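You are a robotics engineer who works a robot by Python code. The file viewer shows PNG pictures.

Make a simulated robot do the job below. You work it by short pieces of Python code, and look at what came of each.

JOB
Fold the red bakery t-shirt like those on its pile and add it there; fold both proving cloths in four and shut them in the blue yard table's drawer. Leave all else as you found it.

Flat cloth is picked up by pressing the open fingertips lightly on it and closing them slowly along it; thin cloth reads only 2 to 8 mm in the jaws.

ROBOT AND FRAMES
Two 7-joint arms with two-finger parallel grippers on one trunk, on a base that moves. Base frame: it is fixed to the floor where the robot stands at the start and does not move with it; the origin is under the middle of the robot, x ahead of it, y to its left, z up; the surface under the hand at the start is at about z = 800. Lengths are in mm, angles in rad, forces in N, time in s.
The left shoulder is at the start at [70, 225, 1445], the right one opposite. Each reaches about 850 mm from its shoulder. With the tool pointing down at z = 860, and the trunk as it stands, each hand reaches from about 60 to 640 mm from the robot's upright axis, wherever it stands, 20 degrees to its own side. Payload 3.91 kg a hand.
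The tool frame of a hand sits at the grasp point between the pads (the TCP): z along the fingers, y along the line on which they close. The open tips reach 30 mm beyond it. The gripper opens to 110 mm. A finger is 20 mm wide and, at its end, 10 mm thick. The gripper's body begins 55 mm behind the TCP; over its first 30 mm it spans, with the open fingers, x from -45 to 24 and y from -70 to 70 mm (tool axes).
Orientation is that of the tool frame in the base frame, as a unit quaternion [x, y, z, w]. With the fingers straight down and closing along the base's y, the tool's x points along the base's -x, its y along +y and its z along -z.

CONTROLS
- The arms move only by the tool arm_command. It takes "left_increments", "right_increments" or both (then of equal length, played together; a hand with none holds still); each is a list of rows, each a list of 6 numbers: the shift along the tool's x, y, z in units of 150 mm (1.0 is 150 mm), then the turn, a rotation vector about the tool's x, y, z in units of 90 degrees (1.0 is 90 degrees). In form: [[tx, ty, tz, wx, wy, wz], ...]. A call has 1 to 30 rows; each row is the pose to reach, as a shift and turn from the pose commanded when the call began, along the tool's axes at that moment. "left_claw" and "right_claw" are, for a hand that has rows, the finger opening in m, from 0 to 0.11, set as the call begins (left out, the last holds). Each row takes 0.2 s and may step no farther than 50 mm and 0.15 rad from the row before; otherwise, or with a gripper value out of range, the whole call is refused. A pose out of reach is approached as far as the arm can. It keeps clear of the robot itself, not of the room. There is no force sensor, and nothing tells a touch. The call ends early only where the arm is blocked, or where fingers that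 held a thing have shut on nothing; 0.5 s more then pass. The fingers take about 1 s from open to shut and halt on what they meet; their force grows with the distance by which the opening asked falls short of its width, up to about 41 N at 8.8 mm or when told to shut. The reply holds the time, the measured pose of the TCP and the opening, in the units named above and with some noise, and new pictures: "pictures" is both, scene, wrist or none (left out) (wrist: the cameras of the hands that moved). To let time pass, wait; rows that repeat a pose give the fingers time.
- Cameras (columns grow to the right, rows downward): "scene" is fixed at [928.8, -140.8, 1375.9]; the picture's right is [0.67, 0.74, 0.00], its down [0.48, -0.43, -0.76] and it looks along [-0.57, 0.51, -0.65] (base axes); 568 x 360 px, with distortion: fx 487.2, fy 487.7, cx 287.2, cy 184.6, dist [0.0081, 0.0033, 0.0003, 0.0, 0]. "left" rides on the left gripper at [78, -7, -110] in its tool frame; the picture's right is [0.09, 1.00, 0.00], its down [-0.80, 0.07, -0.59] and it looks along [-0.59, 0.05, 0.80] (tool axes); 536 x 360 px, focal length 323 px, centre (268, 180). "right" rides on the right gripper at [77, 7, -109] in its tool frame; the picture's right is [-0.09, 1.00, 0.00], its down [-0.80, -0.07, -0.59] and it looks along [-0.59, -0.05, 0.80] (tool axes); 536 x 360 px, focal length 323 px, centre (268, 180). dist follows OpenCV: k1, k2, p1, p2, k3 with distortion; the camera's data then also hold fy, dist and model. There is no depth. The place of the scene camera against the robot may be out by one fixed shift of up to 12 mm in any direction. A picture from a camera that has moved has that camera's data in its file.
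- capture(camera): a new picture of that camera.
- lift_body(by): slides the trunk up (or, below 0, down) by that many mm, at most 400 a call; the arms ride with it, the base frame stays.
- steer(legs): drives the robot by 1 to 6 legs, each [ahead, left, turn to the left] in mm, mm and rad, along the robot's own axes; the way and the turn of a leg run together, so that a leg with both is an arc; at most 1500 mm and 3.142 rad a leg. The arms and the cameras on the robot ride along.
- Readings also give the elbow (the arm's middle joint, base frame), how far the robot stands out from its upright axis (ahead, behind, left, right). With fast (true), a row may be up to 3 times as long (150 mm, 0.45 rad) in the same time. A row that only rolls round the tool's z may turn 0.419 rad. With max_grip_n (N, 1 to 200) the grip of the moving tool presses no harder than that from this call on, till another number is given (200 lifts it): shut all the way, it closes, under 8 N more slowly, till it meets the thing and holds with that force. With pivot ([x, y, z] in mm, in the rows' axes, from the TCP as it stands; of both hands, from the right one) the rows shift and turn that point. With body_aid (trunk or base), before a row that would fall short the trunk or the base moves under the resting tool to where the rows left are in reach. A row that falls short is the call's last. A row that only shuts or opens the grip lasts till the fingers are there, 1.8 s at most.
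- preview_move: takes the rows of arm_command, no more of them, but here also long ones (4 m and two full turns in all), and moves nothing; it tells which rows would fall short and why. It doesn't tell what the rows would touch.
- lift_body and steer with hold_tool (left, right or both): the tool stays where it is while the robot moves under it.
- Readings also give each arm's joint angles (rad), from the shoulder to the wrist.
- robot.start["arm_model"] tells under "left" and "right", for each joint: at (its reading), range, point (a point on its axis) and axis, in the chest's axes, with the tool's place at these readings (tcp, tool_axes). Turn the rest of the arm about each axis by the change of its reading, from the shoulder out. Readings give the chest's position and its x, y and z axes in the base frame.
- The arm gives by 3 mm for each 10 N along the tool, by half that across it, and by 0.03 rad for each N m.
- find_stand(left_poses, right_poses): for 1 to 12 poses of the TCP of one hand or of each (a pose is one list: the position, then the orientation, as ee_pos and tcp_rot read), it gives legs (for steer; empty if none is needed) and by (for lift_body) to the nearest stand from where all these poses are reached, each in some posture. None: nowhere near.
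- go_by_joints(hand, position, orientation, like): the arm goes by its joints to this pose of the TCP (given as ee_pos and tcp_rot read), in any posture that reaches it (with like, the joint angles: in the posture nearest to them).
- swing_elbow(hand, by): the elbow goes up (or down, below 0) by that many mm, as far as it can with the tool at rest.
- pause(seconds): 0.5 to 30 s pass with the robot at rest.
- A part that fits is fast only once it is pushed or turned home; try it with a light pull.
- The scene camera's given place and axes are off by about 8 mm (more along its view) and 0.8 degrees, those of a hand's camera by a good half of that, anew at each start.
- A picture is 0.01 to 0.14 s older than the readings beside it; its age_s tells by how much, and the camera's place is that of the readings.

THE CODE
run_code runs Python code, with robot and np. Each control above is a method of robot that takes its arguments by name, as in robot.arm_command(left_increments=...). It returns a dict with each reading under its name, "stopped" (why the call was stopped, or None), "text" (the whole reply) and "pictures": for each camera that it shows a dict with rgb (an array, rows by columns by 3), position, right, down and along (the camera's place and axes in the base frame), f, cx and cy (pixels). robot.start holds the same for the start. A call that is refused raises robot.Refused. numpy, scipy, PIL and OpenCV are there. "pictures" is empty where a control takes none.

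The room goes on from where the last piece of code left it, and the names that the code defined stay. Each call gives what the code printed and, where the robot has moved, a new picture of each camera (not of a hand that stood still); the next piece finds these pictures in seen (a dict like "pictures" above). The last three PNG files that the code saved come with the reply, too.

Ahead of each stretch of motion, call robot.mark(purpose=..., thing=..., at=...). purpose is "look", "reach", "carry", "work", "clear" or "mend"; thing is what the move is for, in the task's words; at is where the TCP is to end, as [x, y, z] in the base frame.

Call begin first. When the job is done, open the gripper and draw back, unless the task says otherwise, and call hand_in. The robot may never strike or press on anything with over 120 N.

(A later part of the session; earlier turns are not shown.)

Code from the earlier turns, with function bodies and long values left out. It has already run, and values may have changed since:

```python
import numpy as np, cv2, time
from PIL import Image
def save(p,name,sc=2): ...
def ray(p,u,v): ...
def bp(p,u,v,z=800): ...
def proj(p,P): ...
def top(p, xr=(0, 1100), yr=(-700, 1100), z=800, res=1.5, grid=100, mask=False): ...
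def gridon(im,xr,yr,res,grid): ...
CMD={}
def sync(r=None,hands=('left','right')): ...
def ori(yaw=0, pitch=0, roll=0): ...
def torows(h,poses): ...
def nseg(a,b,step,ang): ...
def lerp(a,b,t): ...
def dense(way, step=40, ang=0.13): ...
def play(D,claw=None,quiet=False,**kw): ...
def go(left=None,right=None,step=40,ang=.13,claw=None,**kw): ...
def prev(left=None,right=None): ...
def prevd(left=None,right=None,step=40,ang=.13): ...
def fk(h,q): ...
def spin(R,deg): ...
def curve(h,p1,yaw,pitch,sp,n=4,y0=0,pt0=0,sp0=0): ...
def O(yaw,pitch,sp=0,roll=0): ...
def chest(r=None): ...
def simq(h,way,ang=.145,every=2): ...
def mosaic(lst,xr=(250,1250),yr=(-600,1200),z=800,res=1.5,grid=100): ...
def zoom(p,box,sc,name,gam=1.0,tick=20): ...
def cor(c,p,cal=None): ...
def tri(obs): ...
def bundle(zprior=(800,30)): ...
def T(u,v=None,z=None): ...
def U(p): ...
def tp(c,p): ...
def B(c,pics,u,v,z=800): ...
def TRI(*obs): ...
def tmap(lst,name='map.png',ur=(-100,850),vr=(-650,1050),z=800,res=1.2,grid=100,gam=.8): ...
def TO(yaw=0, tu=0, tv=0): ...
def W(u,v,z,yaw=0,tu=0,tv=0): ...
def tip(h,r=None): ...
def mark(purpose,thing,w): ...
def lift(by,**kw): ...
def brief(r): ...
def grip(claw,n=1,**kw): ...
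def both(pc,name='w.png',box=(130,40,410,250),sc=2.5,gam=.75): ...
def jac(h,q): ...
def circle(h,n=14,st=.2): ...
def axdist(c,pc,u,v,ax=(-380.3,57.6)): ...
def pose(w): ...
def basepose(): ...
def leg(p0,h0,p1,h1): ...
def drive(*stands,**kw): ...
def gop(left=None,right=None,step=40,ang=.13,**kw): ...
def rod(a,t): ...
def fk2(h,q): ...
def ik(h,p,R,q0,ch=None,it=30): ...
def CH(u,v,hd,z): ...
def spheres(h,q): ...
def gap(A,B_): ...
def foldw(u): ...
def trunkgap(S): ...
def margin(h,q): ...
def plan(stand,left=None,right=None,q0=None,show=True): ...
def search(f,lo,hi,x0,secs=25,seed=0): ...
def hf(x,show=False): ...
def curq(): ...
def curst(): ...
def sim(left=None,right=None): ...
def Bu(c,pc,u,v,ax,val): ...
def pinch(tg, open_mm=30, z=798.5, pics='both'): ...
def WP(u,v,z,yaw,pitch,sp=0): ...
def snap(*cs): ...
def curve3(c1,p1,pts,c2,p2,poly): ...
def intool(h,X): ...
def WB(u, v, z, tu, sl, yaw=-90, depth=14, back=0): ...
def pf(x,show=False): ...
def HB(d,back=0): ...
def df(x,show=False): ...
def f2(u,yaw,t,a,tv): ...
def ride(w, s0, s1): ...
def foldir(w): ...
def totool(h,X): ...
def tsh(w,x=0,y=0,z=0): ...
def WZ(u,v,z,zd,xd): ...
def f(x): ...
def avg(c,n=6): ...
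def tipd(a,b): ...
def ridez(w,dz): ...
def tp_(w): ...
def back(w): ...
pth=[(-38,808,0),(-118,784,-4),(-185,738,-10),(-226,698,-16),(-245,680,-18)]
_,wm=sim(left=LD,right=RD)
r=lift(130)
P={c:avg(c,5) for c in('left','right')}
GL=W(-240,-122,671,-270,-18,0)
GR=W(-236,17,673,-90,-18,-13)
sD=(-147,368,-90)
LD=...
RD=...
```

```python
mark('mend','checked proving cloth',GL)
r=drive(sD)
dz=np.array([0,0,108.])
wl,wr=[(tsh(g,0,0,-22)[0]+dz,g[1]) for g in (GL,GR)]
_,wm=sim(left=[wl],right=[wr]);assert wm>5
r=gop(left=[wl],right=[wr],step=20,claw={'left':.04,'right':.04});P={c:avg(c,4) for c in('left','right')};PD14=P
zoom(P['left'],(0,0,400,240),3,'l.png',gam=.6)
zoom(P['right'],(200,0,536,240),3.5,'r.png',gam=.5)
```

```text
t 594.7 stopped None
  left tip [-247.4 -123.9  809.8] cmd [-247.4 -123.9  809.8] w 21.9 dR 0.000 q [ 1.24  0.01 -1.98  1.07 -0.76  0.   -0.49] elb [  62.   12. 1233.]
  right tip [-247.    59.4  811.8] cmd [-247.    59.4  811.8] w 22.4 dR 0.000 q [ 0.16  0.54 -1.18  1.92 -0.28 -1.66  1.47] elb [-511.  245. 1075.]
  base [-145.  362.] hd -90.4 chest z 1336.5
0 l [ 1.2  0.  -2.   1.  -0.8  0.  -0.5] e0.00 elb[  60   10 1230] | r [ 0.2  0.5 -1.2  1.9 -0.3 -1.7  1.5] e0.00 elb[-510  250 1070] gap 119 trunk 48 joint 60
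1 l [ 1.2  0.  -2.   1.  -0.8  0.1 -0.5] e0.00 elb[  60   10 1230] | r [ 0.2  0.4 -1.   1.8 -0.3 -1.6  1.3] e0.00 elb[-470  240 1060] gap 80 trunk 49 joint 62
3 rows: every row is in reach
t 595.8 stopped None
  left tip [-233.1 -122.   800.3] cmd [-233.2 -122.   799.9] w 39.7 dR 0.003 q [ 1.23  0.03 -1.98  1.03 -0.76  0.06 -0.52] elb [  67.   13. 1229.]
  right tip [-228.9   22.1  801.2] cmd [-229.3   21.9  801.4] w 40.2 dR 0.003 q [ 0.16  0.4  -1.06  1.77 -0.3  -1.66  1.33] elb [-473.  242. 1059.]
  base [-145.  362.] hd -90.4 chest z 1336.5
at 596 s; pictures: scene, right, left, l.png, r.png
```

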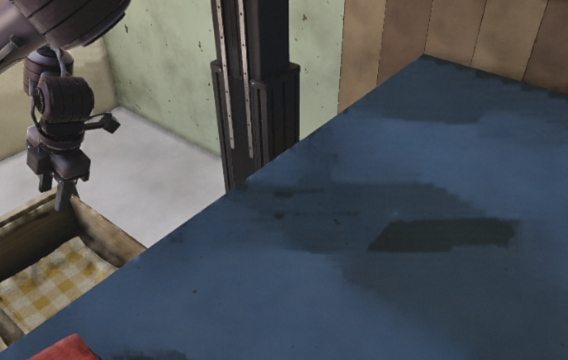

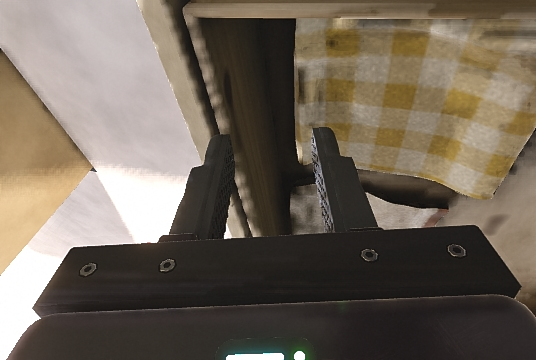

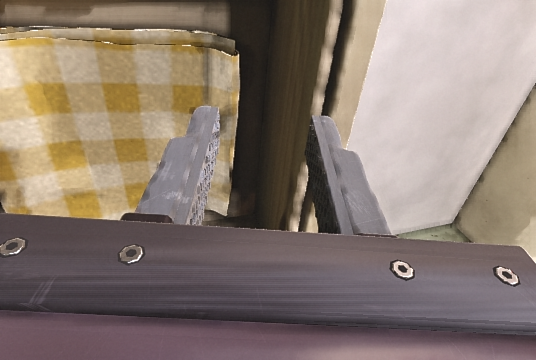

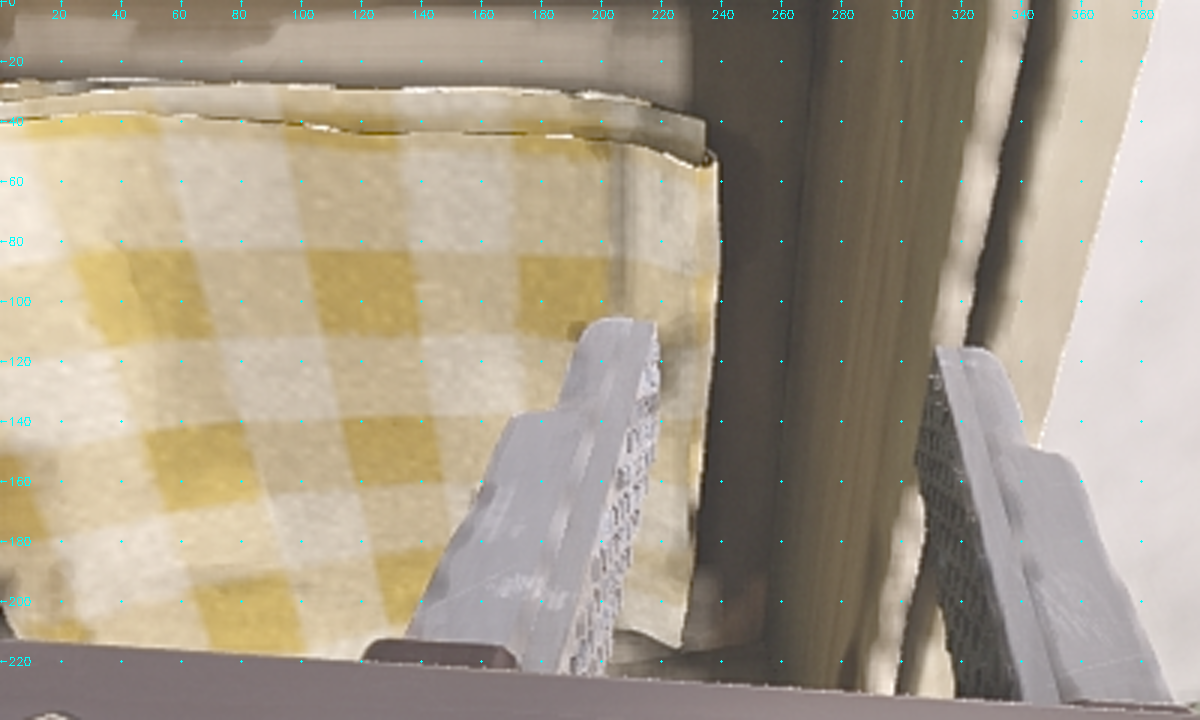

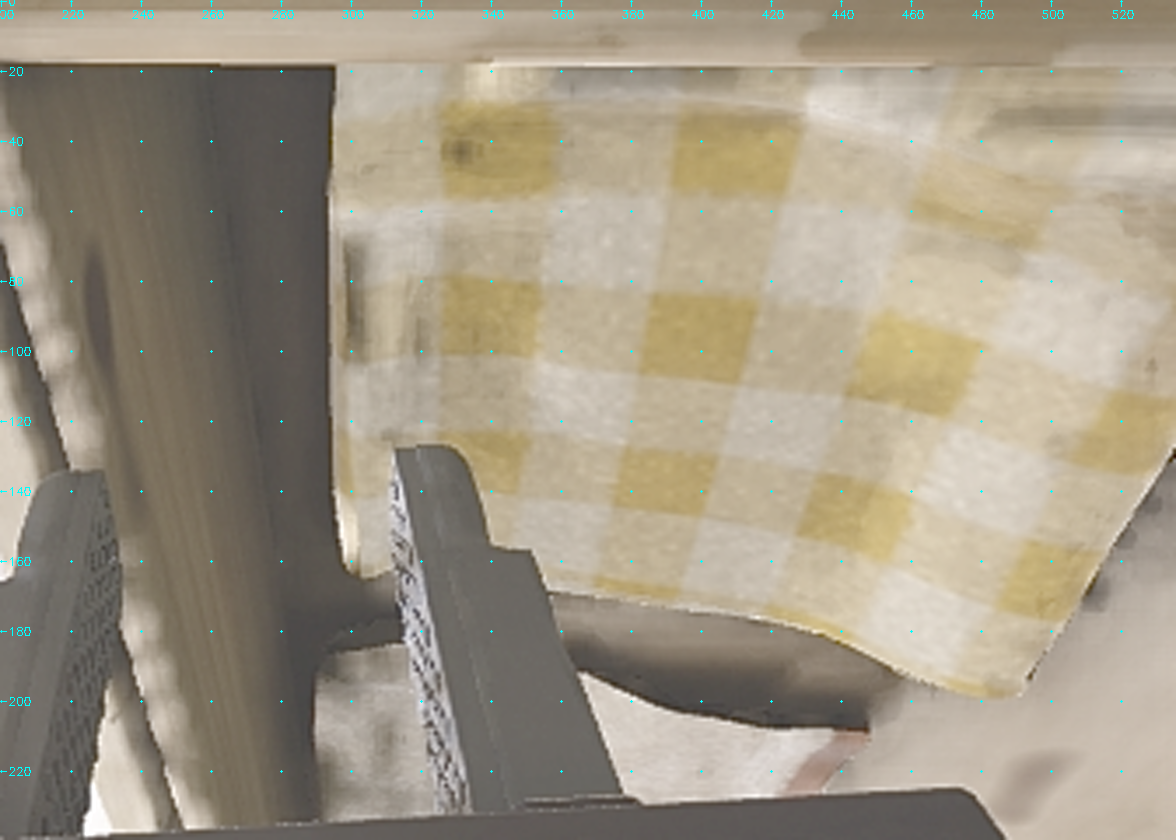

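```python
GL=W(-240,-120.5,669.5,-270,-15,0);GR=W(-236,16,672,-90,-15,-13)
r=lift(-108)
_,wm=sim(left=[GL],right=[GR]);assert wm>5
r=gop(left=[GL],right=[GR],step=10,pictures='wrist');Pa=r['pictures']
r=grip({'left':0,'right':0},max_grip_n=200,pictures='wrist');P=r['pictures']
both(Pa,'w0.png',gam=.55);both(P,gam=.55)
```

```text
0 l [ 1.2  0.  -2.   1.  -0.8  0.1 -0.5] e0.00 elb[  60   10 1120] | r [ 0.2  0.4 -1.   1.8 -0.3 -1.7  1.3] e0.00 elb[-470  240  950] gap 80 trunk 49 joint 62
1 l [ 1.2 -0.1 -2.   0.8 -0.8  0.1 -0.5] e0.00 elb[  30   20 1110] | r [ 0.1  0.4 -1.   1.7 -0.3 -1.5  1.3] e0.00 elb[-480  250  950] gap 73 trunk 39 joint 46
3 rows: every row is in reach
t 598.6 stopped None
  left tip [-239.9 -120.5  671.8] cmd [-240.  -120.5  669.5] w 39.7 dR 0.003 q [ 1.19 -0.08 -2.02  0.88 -0.79  0.08 -0.53] elb [  36.   21. 1110.]
  right tip [-235.5   16.2  672.8] cmd [-236.   16.  672.] w 40.2 dR 0.006 q [ 0.14  0.42 -1.02  1.73 -0.3  -1.54  1.32] elb [-480.  246.  953.]
  base [-145.  362.] hd -90.4 chest z 1228.7
t 599.5 stopped None
  left tip [-242.  -119.7  670.7] cmd [-240.  -120.5  669.5] w 1.9 dR 0.001 q [ 1.19 -0.08 -2.02  0.88 -0.79  0.08 -0.53] elb [  35.   21. 1109.]
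  right tip [-237.1   16.4  671.5] cmd [-236.   16.  672.] w 3.0 dR 0.006 q [ 0.14  0.43 -1.03  1.73 -0.3  -1.54  1.32] elb [-481.  246.  953.]
  base [-145.  362.] hd -90.4 chest z 1228.5
at 600 s; pictures: scene, right, left, w0.png, w.png
```

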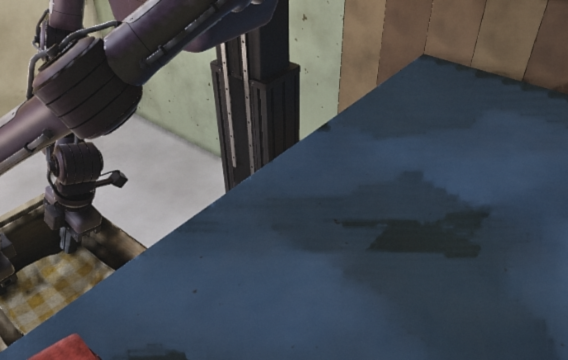

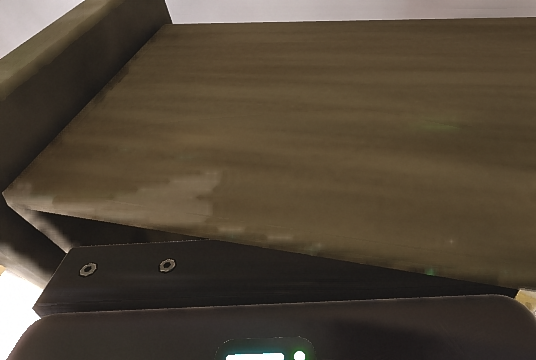

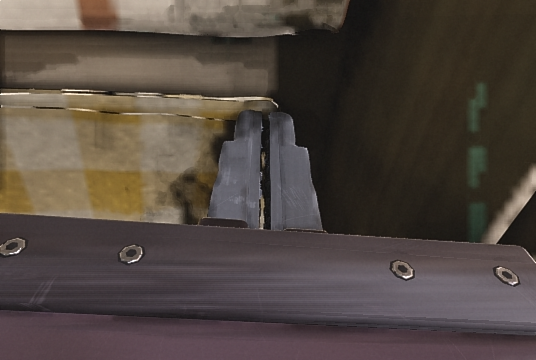

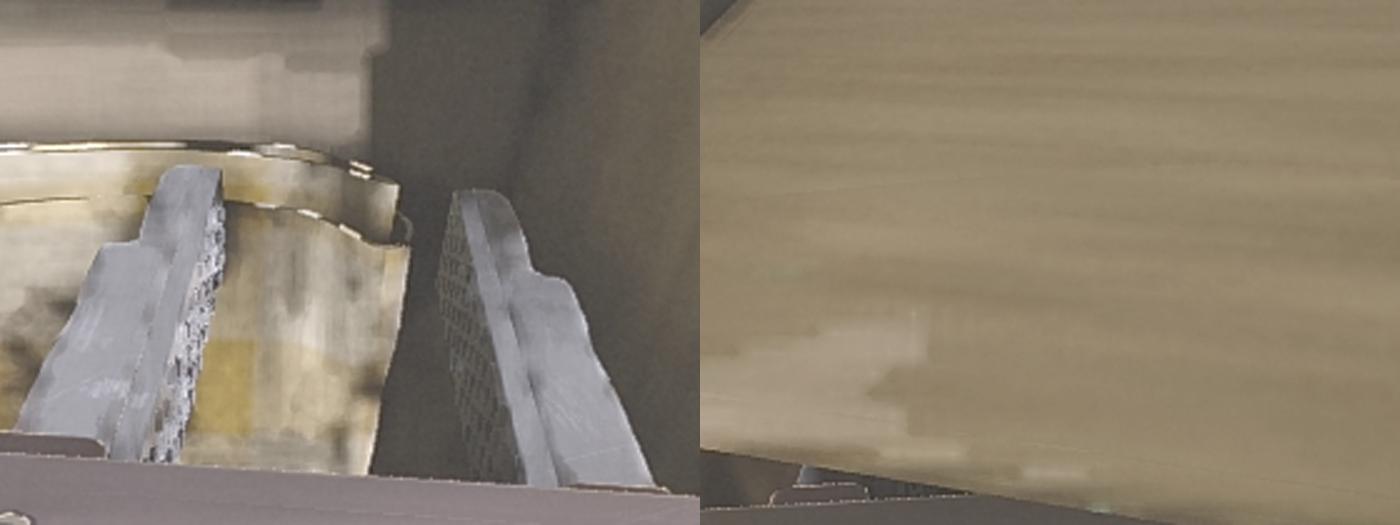

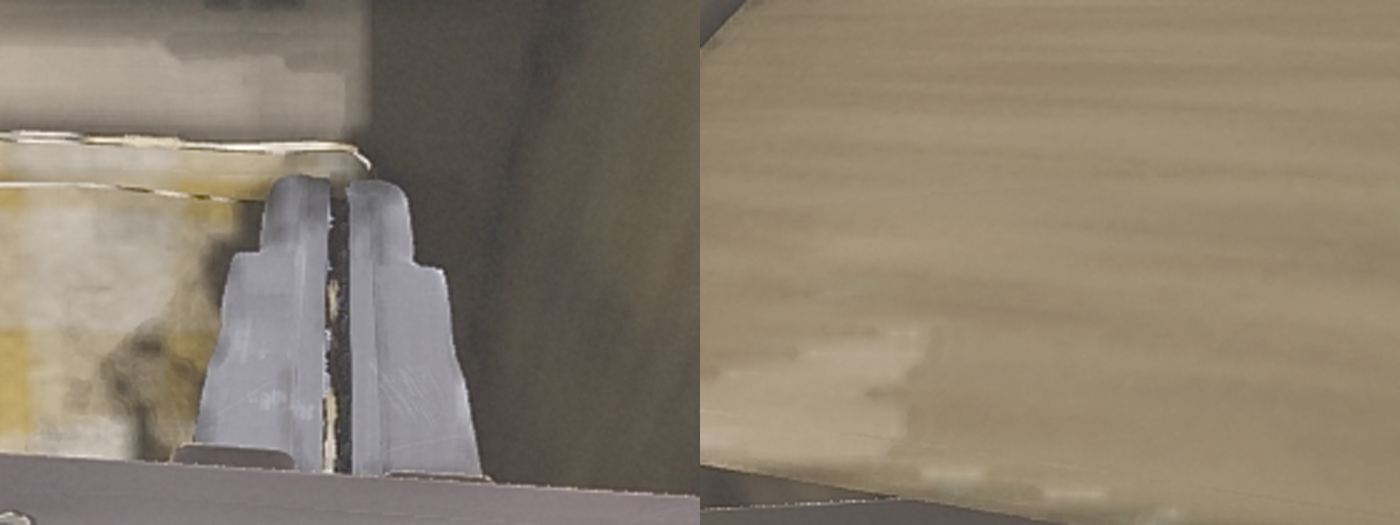

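```python
r=gop(left=[W(-234,-120.5,697,-270,-12,0)],right=[W(-230,16,699,-90,-12,-14)],step=14,pictures='wrist');P={'left':avg('left',4)}
zoom(P['left'],(100,40,380,200),4.2,'l.png',gam=.5,tick=10)
```

```text
3 rows: every row is in reach
t 600.7 stopped None
  left tip [-233.9 -120.2  695.9] cmd [-234.  -120.5  697. ] w 1.6 dR 0.002 q [ 1.25 -0.06 -2.    0.97 -0.87  0.05 -0.48] elb [  40.   13. 1127.]
  right tip [-230.9   15.1  698. ] cmd [-230.   16.  699.] w 3.0 dR 0.004 q [ 0.09  0.44 -0.96  1.83 -0.3  -1.56  1.29] elb [-486.  259.  953.]
  base [-145.  362.] hd -90.4 chest z 1228.4
at 601 s; pictures: scene, right, left, l.png
```

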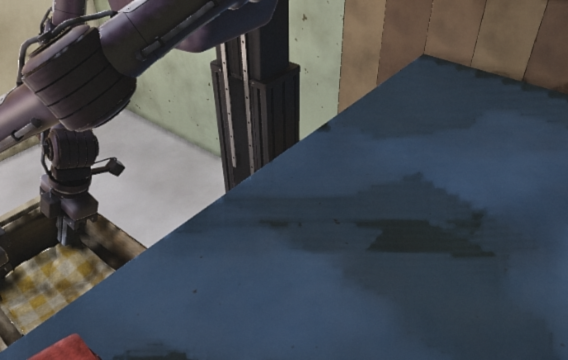

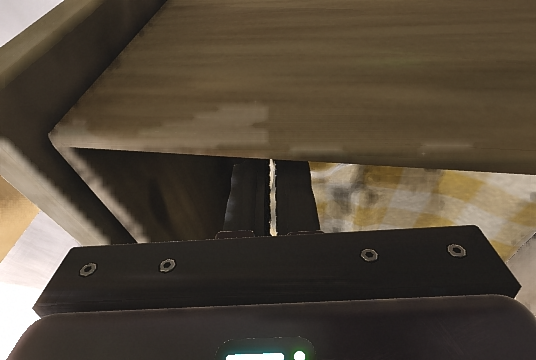

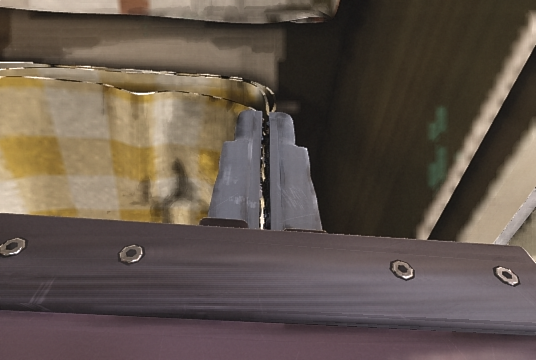

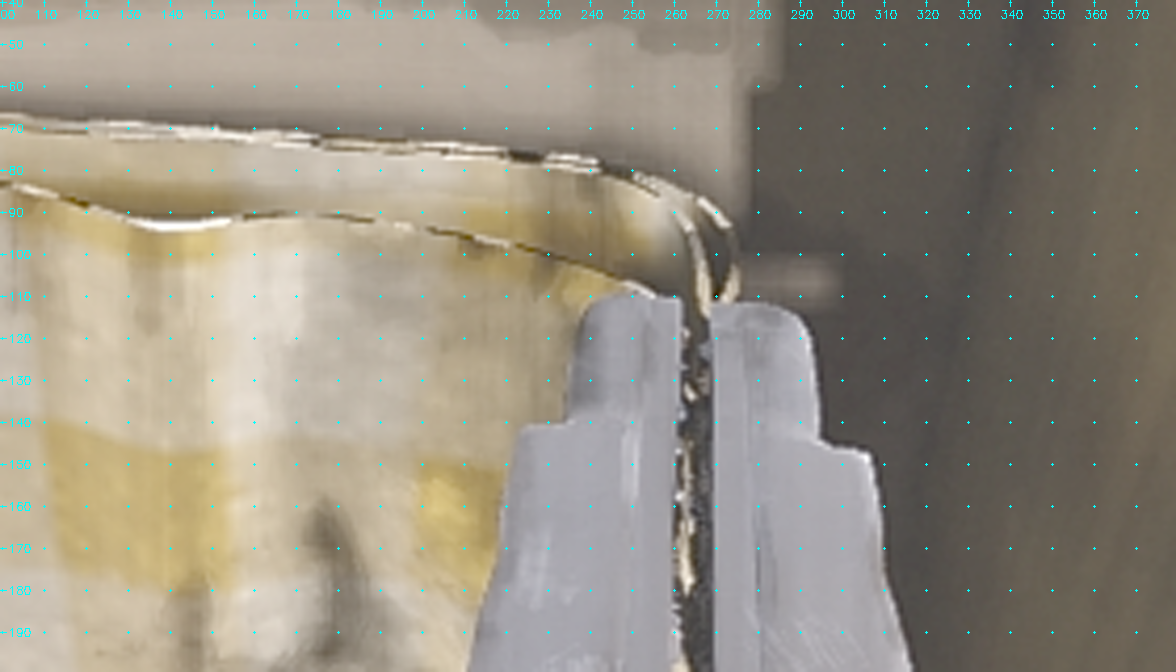

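```python
r=play({'left':[CMD['left'],CMD['left'],W(-236,-121,688,-270,-12,0),W(-238,-121.5,677,-270,-12,0)]},{'left':.022},pictures='wrist');Pa=r['pictures']
r=grip({'left':0},pictures='wrist');P=r['pictures']
Image.fromarray(np.hstack([cv2.resize((255*(p['left']['rgb'][40:230,170:370]/255.)**.5).astype(np.uint8),None,fx=3.5,fy=3.5,interpolation=cv2.INTER_CUBIC) for p in (Pa,P)])).save('l.png')
```

```text
t 602.5 stopped None
  left tip [-237.9 -121.   676.3] cmd [-238.  -121.5  677. ] w 21.6 dR 0.004 q [ 1.2  -0.11 -2.02  0.86 -0.85  0.08 -0.52] elb [  26.   20. 1114.]
  right tip [-231.1   15.1  698.1] cmd [-230.   16.  699.] w 3.0 dR 0.006 q [ 0.09  0.44 -0.96  1.83 -0.3  -1.56  1.29] elb [-486.  259.  953.]
  base [-145.  362.] hd -90.4 chest z 1228.5
t 603.5 stopped None
  left tip [-238.5 -121.5  676.6] cmd [-238.  -121.5  677. ] w 0.0 dR 0.005 q [ 1.2  -0.11 -2.02  0.86 -0.85  0.08 -0.52] elb [  25.   20. 1114.]
  right tip [-231.1   15.1  698. ] cmd [-230.   16.  699.] w 3.0 dR 0.006 q [ 0.09  0.44 -0.96  1.83 -0.3  -1.56  1.29] elb [-486.  259.  953.]
  base [-145.  362.] hd -90.4 chest z 1228.4
at 604 s; pictures: scene, left, l.png
```

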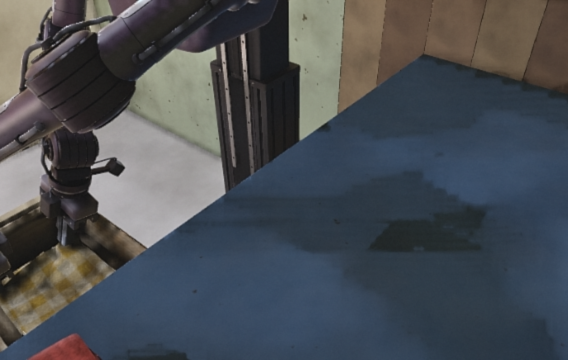

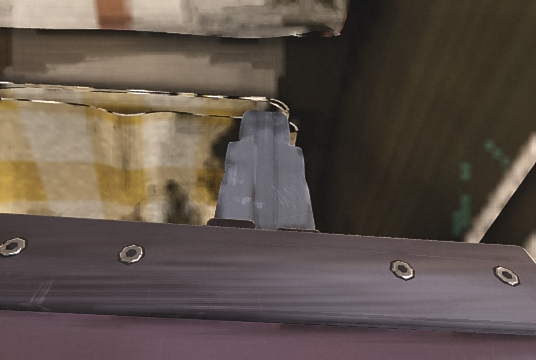

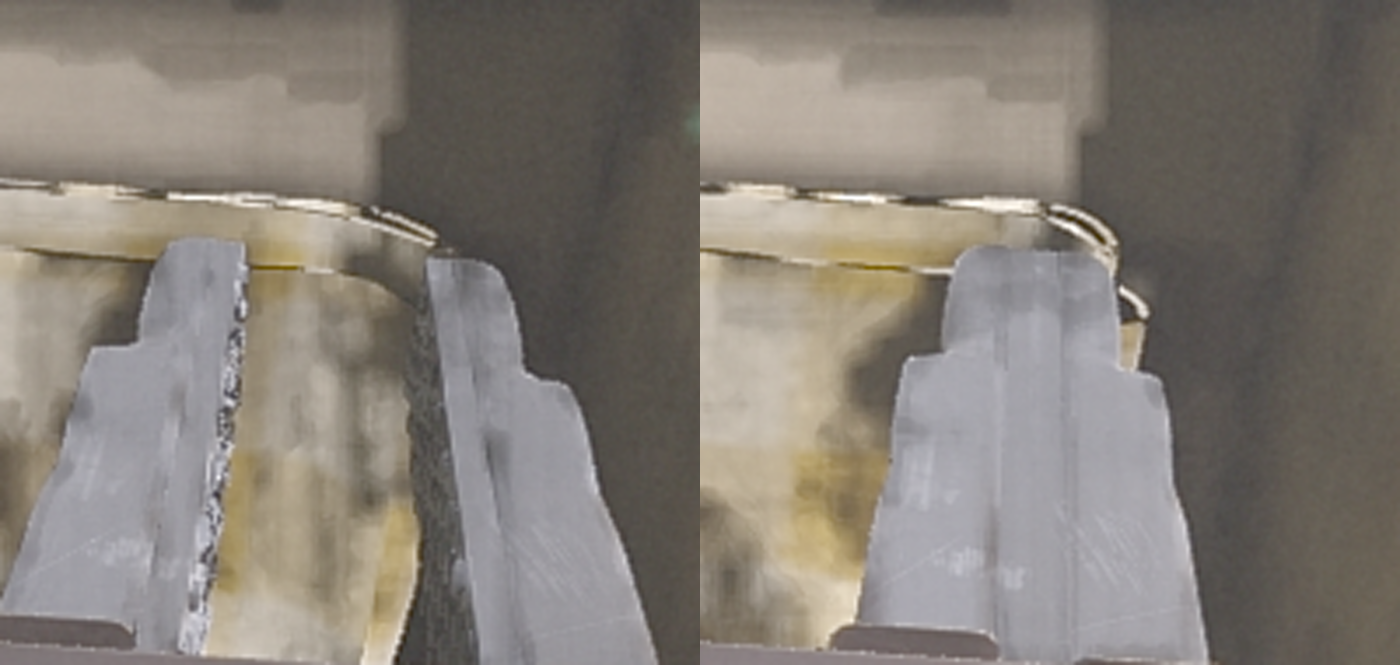

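```python
r=play({'left':[W(-238,-121.5,693,-270,-10,0)]},quiet=True)
r=play({'left':[W(-240,-121.5,694,-270,-8,0)]*3},{'left':.044},quiet=True,pictures='wrist');P0=r['pictures']
r=play({'left':[W(-241,-121.5,z,-270,-8,0) for z in (684,675,670,666)]},pictures='wrist');Pa=r['pictures']
Image.fromarray(np.hstack([cv2.resize((255*(p['left']['rgb'][40:230,170:370]/255.)**.5).astype(np.uint8),None,fx=3.5,fy=3.5,interpolation=cv2.INTER_CUBIC) for p in (P0,Pa)])).save('l.png')
```

```text
t 607.7 stopped None
  left tip [-241.2 -121.6  668.5] cmd [-241.  -121.5  666. ] w 43.7 dR 0.006 q [ 1.18 -0.23 -2.06  0.7  -0.91  0.1  -0.52] elb [  -7.   31. 1109.]
  right tip [-231.1   16.   698.2] cmd [-230.   16.  699.] w 3.0 dR 0.006 q [ 0.09  0.44 -0.96  1.83 -0.3  -1.56  1.29] elb [-485.  259.  953.]
  base [-145.  362.] hd -90.4 chest z 1228.7
at 608 s; pictures: scene, left, l.png
```

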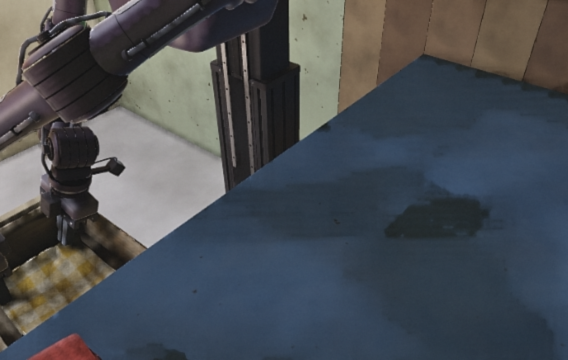

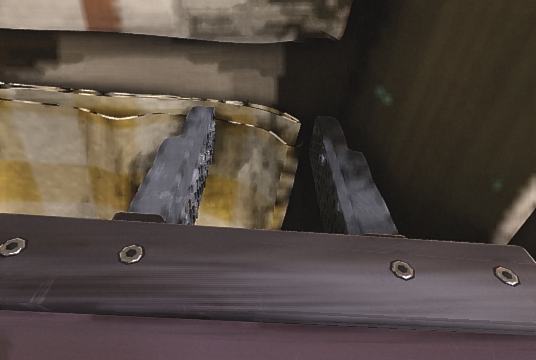

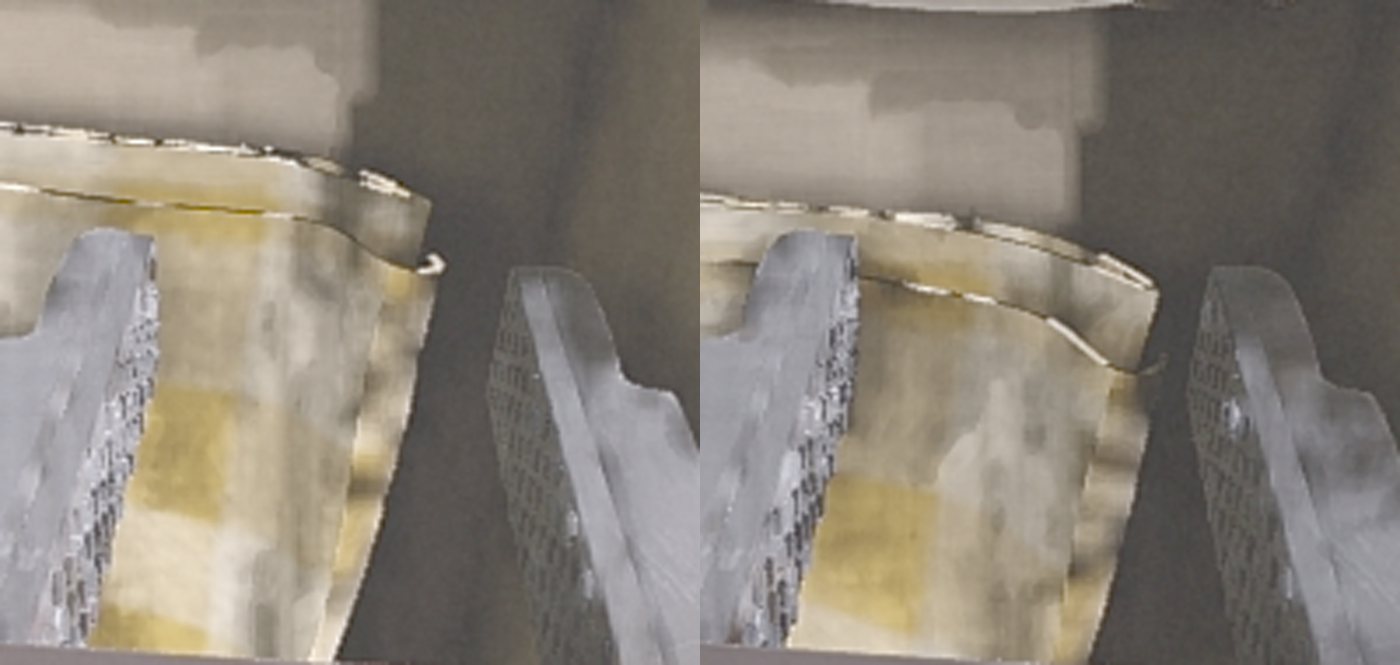

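```python
r=play({'left':[W(-241+.6*i,-121.5,666-.28*i,-270,-8,0) for i in range(10)]},{'left':0},max_grip_n=7.5,pictures='wrist');Pa=r['pictures']
r=grip({'left':0},max_grip_n=200,pictures='wrist');P=r['pictures']
Image.fromarray(np.hstack([cv2.resize((255*(p['left']['rgb'][40:230,170:370]/255.)**.5).astype(np.uint8),None,fx=3.5,fy=3.5,interpolation=cv2.INTER_CUBIC) for p in (Pa,P)])).save('l.png')
```

```text
t 612.9 stopped None
  left tip [-238.9 -121.3  666. ] cmd [-235.6 -121.5  663.5] w 4.3 dR 0.005 q [ 1.18 -0.21 -2.06  0.72 -0.9   0.09 -0.52] elb [  -1.   31. 1108.]
  right tip [-231.3   15.7  698.4] cmd [-230.   16.  699.] w 3.0 dR 0.004 q [ 0.09  0.44 -0.96  1.83 -0.3  -1.56  1.29] elb [-486.  259.  953.]
  base [-145.  362.] hd -90.4 chest z 1228.5
t 613.1 stopped None
  left tip [-238.9 -121.3  666. ] cmd [-235.6 -121.5  663.5] w 4.3 dR 0.005 q [ 1.18 -0.21 -2.06  0.72 -0.9   0.09 -0.52] elb [  -1.   31. 1108.]
  right tip [-231.3   15.6  698.4] cmd [-230.   16.  699.] w 3.0 dR 0.004 q [ 0.09  0.44 -0.96  1.83 -0.3  -1.56  1.29] elb [-486.  259.  953.]
  base [-145.  362.] hd -90.4 chest z 1228.5
at 613 s; pictures: scene, left, l.png
```

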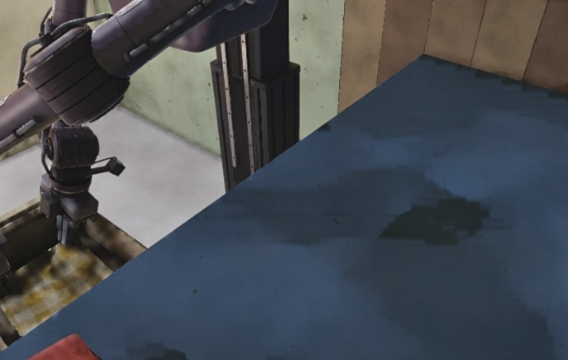

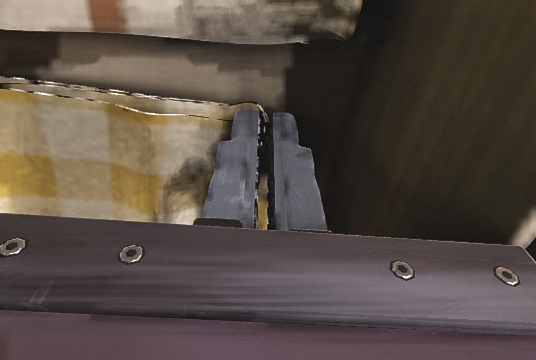

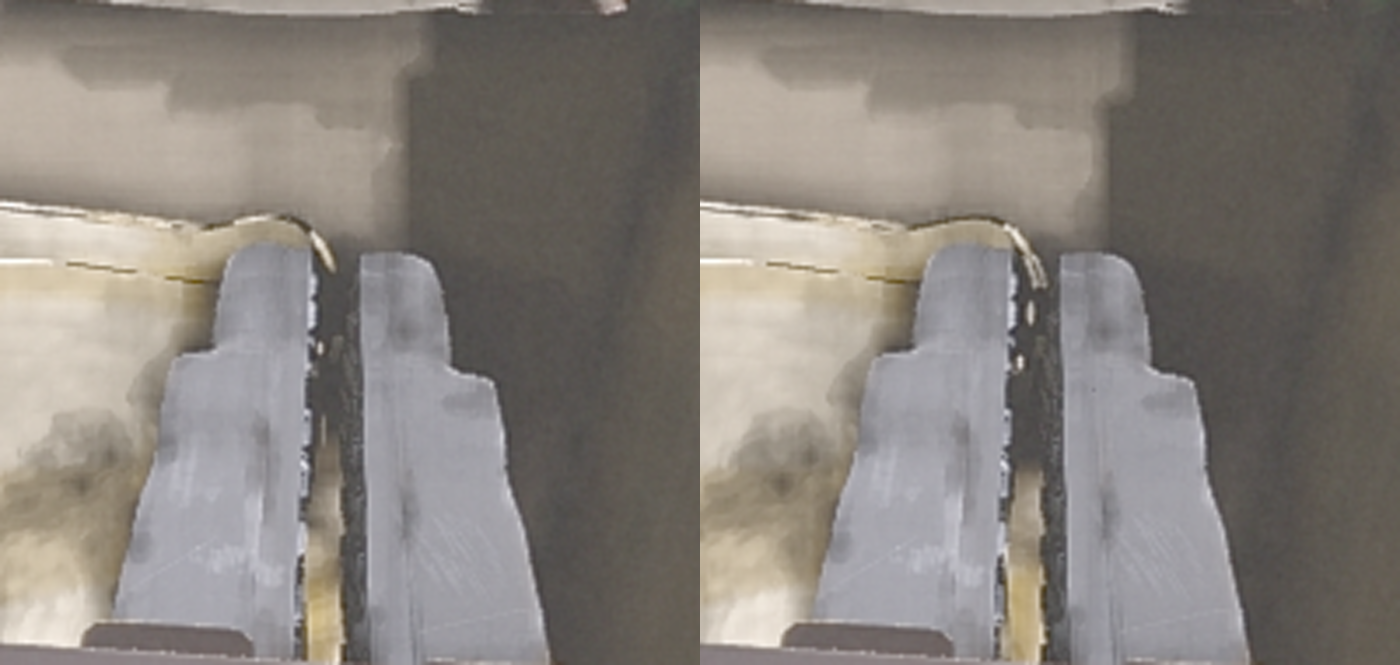

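```python
pth=[(-225,765,-9,-20),(-175,866,-5,-28),(-30,872,0,-32),(-24,842,0,-31),(-105,818,-4,-27),(-178,765,-10,-20),(-228,705,-15,-14),(-247,679,-17,-13)]
LD=[W(u,-120,z,-270,t,-1) for u,z,t,tv in pth];RD=[W(u,16,z+3,-90,t,tv) for u,z,t,tv in pth]
_,wm=sim(left=LD,right=RD);assert wm>5
mark('mend','checked proving cloth',LD[-1])
r=gop(left=LD[:3],right=RD[:3],step=20,pictures='both');Pa=r['pictures']
zoom(Pa['scene'],(0,160,200,360),4,'s.png',gam=.7);both(Pa,box=(100,0,440,240),sc=2,gam=.6)
if r['left_width']>1.5 and r['right_width']>1.5:
    r=gop(left=LD[3:],right=RD[3:],step=16,pictures='both');P={c:avg(c,5) for c in('left',)}
    zoom(P['left'],(0,20,340,200),3.5,'l.png',gam=.55)
```

```text
0 l [ 1.2 -0.2 -2.1  0.7 -0.9  0.1 -0.5] e0.00 elb[ -10   30 1110] | r [ 0.1  0.4 -1.   1.8 -0.3 -1.6  1.3] e0.00 elb[-480  260  950] gap 79 trunk 28 joint 27
1 l [ 1.4  0.  -1.9  1.1 -1.   0.  -0.4] e0.00 elb[  60    0 1170] | r [ 0.1  0.5 -0.9  2.1 -0.3 -1.6  1.3] e0.00 elb[-500  260  960] gap 81 trunk 40 joint 47
2 l [ 1.6  0.2 -1.8  1.4 -1.2  0.1 -0.3] e0.00 elb[ 110    0 1230] | r [ 0.2  0.4 -1.   2.2 -0.3 -1.8  1.4] e0.00 elb[-480  230  960] gap 92 trunk 50 joint 35
3 l [ 1.6  0.5 -1.9  1.7 -1.3  0.  -0.4] e0.00 elb[ 210   20 1240] | r [ 0.5  0.1 -1.3  1.9 -0.3 -1.8  1.6] e0.00 elb[-370  160  960] gap 103 trunk 46 joint 31
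4 l [ 1.6  0.5 -1.9  1.6 -1.2 -0.  -0.5] e0.00 elb[ 210   20 1230] | r [ 0.5  0.1 -1.3  1.8 -0.3 -1.8  1.7] e0.00 elb[-370  160  960] gap 105 trunk 51 joint 48
5 l [ 1.5  0.3 -1.9  1.5 -1.2 -0.  -0.4] e0.00 elb[ 160   10 1210] | r [ 0.3  0.3 -1.2  2.  -0.3 -1.8  1.5] e0.00 elb[-430  200  950] gap 98 trunk 59 joint 48
6 l [ 1.4  0.2 -1.9  1.3 -1.  -0.  -0.4] e0.00 elb[ 110    0 1170] | r [ 0.2  0.4 -1.1  2.  -0.4 -1.7  1.4] e0.00 elb[-470  240  950] gap 84 trunk 63 joint 55
7 l [ 1.2  0.  -1.9  1.  -0.8  0.  -0.5] e0.00 elb[  70   10 1120] | r [ 0.1  0.4 -1.   1.8 -0.4 -1.6  1.3] e0.00 elb[-480  250  950] gap 72 trunk 50 joint 64
8 l [ 1.2 -0.  -2.   0.9 -0.8  0.  -0.6] e0.00 elb[  40   20 1110] | r [ 0.1  0.4 -1.   1.7 -0.4 -1.6  1.3] e0.00 elb[-480  250  950] gap 70 trunk 43 joint 53
20 rows: every row is in reach
t 618.3 stopped None
  left tip [ -30.  -119.6  870.5] cmd [ -30. -120.  872.] w 4.3 dR 0.005 q [ 1.72  0.5  -1.97  1.69 -1.22  0.08 -0.39] elb [ 205.   23. 1261.]
  right tip [-30.7  14.9 874.6] cmd [-30.  16. 875.] w 3.0 dR 0.005 q [ 0.45  0.07 -1.3   1.93 -0.33 -1.84  1.62] elb [-373.  160.  959.]
  base [-145.  362.] hd -90.4 chest z 1227.8
21 rows: every row is in reach
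t 624.1 stopped None
  left tip [-247.5 -120.1  678.6] cmd [-247. -120.  679.] w 4.3 dR 0.004 q [ 1.2  -0.04 -2.01  0.96 -0.75  0.05 -0.5 ] elb [  46.   18. 1113.]
  right tip [-247.7   16.1  681.5] cmd [-247.   16.  682.] w 3.0 dR 0.009 q [ 0.13  0.44 -1.    1.76 -0.3  -1.58  1.31] elb [-485.  249.  953.]
  base [-145.  362.] hd -90.4 chest z 1228.0
at 624 s; pictures: scene, right, left, s.png, w.png, l.png
```

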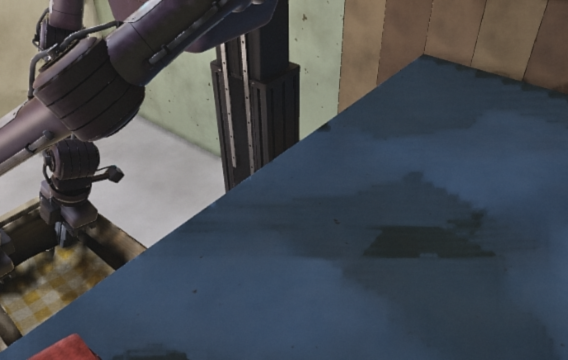

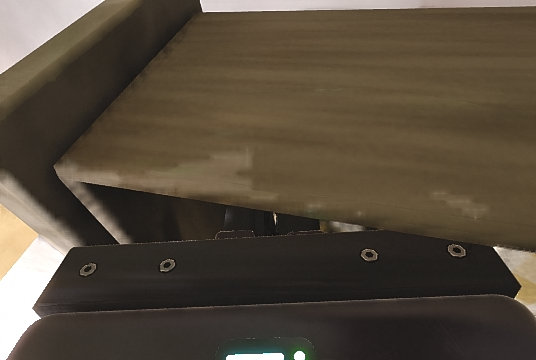

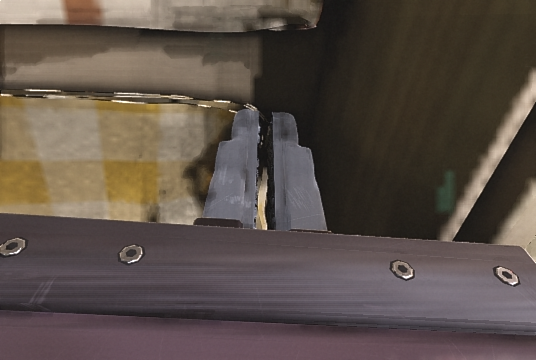

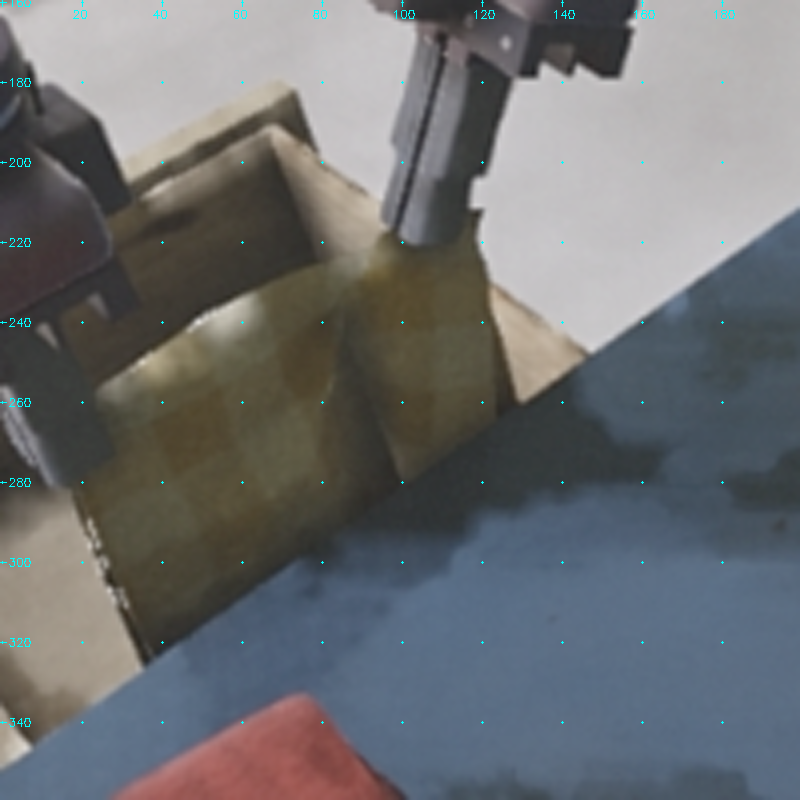

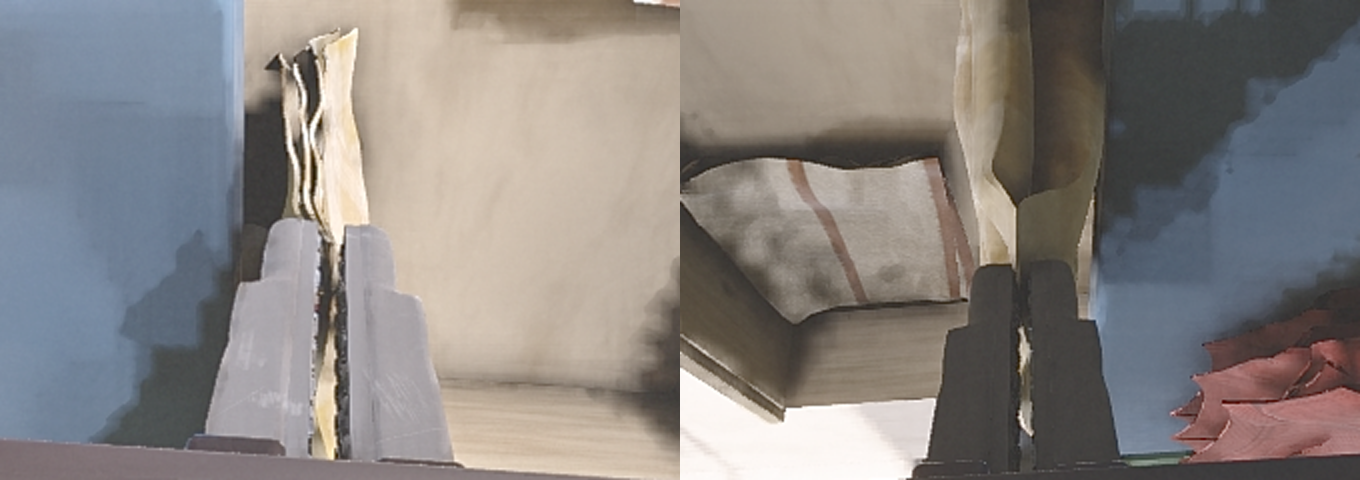

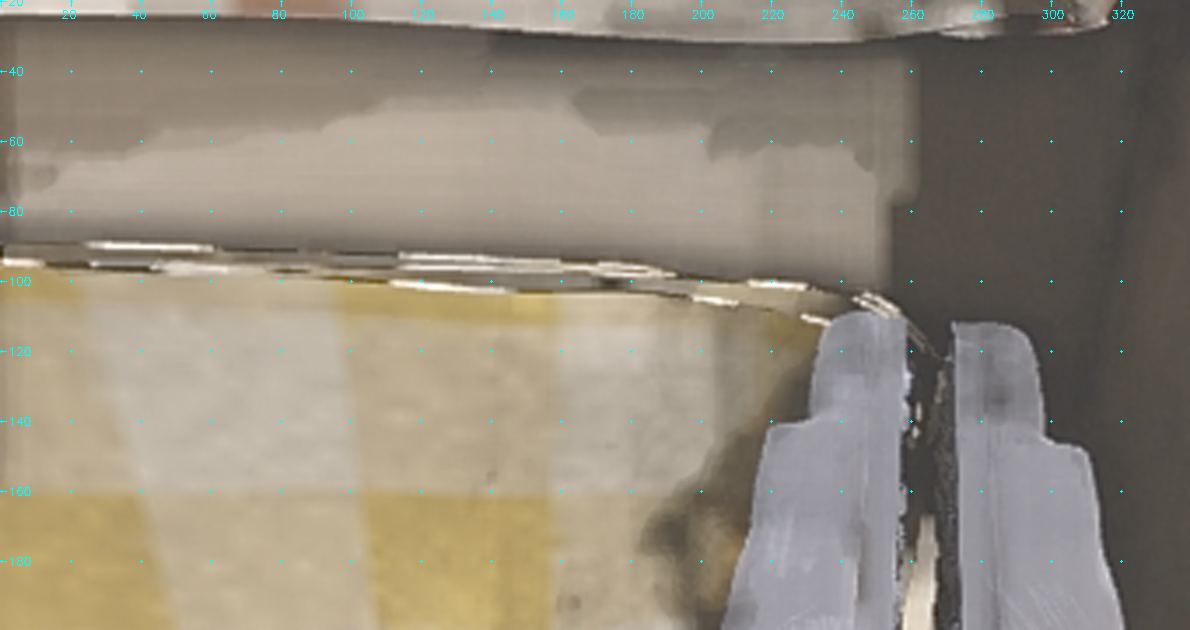

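```python
LD=[W(-232,-120,735,-270,-16,-1),W(-160,-128,860,-270,-2,0)]
RD=[W(-234,26,738,-90,-16,-14),W(-290,15,850,-90,-4,-22)]
_,wm=sim(left=LD,right=RD);assert wm>5
mark('clear','checked proving cloth',LD[-1])
grip({'left':.022,'right':.022},quiet=True)
r=gop(left=LD,right=RD,step=28,pictures='both');P={c:avg(c,5) for c in('left','right','scene')};PD15=P
zoom(P['left'],(80,0,440,240),3.3,'l.png',gam=.7)
zoom(P['right'],(230,0,536,240),3.5,'r.png',gam=.55)
zoom(P['scene'],(0,160,200,360),4,'s.png',gam=.7)
```

```text
0 l [ 1.2 -0.1 -2.   0.9 -0.7  0.1 -0.5] e0.00 elb[  40   20 1110] | r [ 0.1  0.4 -1.   1.7 -0.3 -1.6  1.3] e0.00 elb[-480  250  950] gap 70 trunk 43 joint 52
1 l [ 1.3  0.1 -2.   1.2 -0.8  0.  -0.4] e0.00 elb[  70   10 1150] | r [ 0.1  0.4 -0.9  1.9 -0.3 -1.7  1.3] e0.00 elb[-480  260  950] gap 82 trunk 53 joint 56
2 l [ 1.6  0.1 -1.9  1.4 -1.2  0.1 -0.3] e0.00 elb[ 100  -10 1240] | r [-0.3  0.5 -0.4  2.4 -0.3 -1.6  0.9] e0.00 elb[-500  360  960] gap 93 trunk 57 joint 23
9 rows: every row is in reach
t 627.3 stopped None
  left tip [-161.1 -128.1  859.5] cmd [-160. -128.  860.] w 22.4 dR 0.008 q [ 1.62  0.14 -1.89  1.39 -1.23  0.11 -0.3 ] elb [ 100.   -6. 1237.]
  right tip [-291.4   14.   849.5] cmd [-290.   15.  850.] w 21.9 dR 0.006 q [-0.33  0.45 -0.42  2.4  -0.31 -1.63  0.9 ] elb [-495.  366.  963.]
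  base [-145.  362.] hd -90.4 chest z 1228.2
at 627 s; pictures: scene, right, left, l.png, r.png, s.png
```

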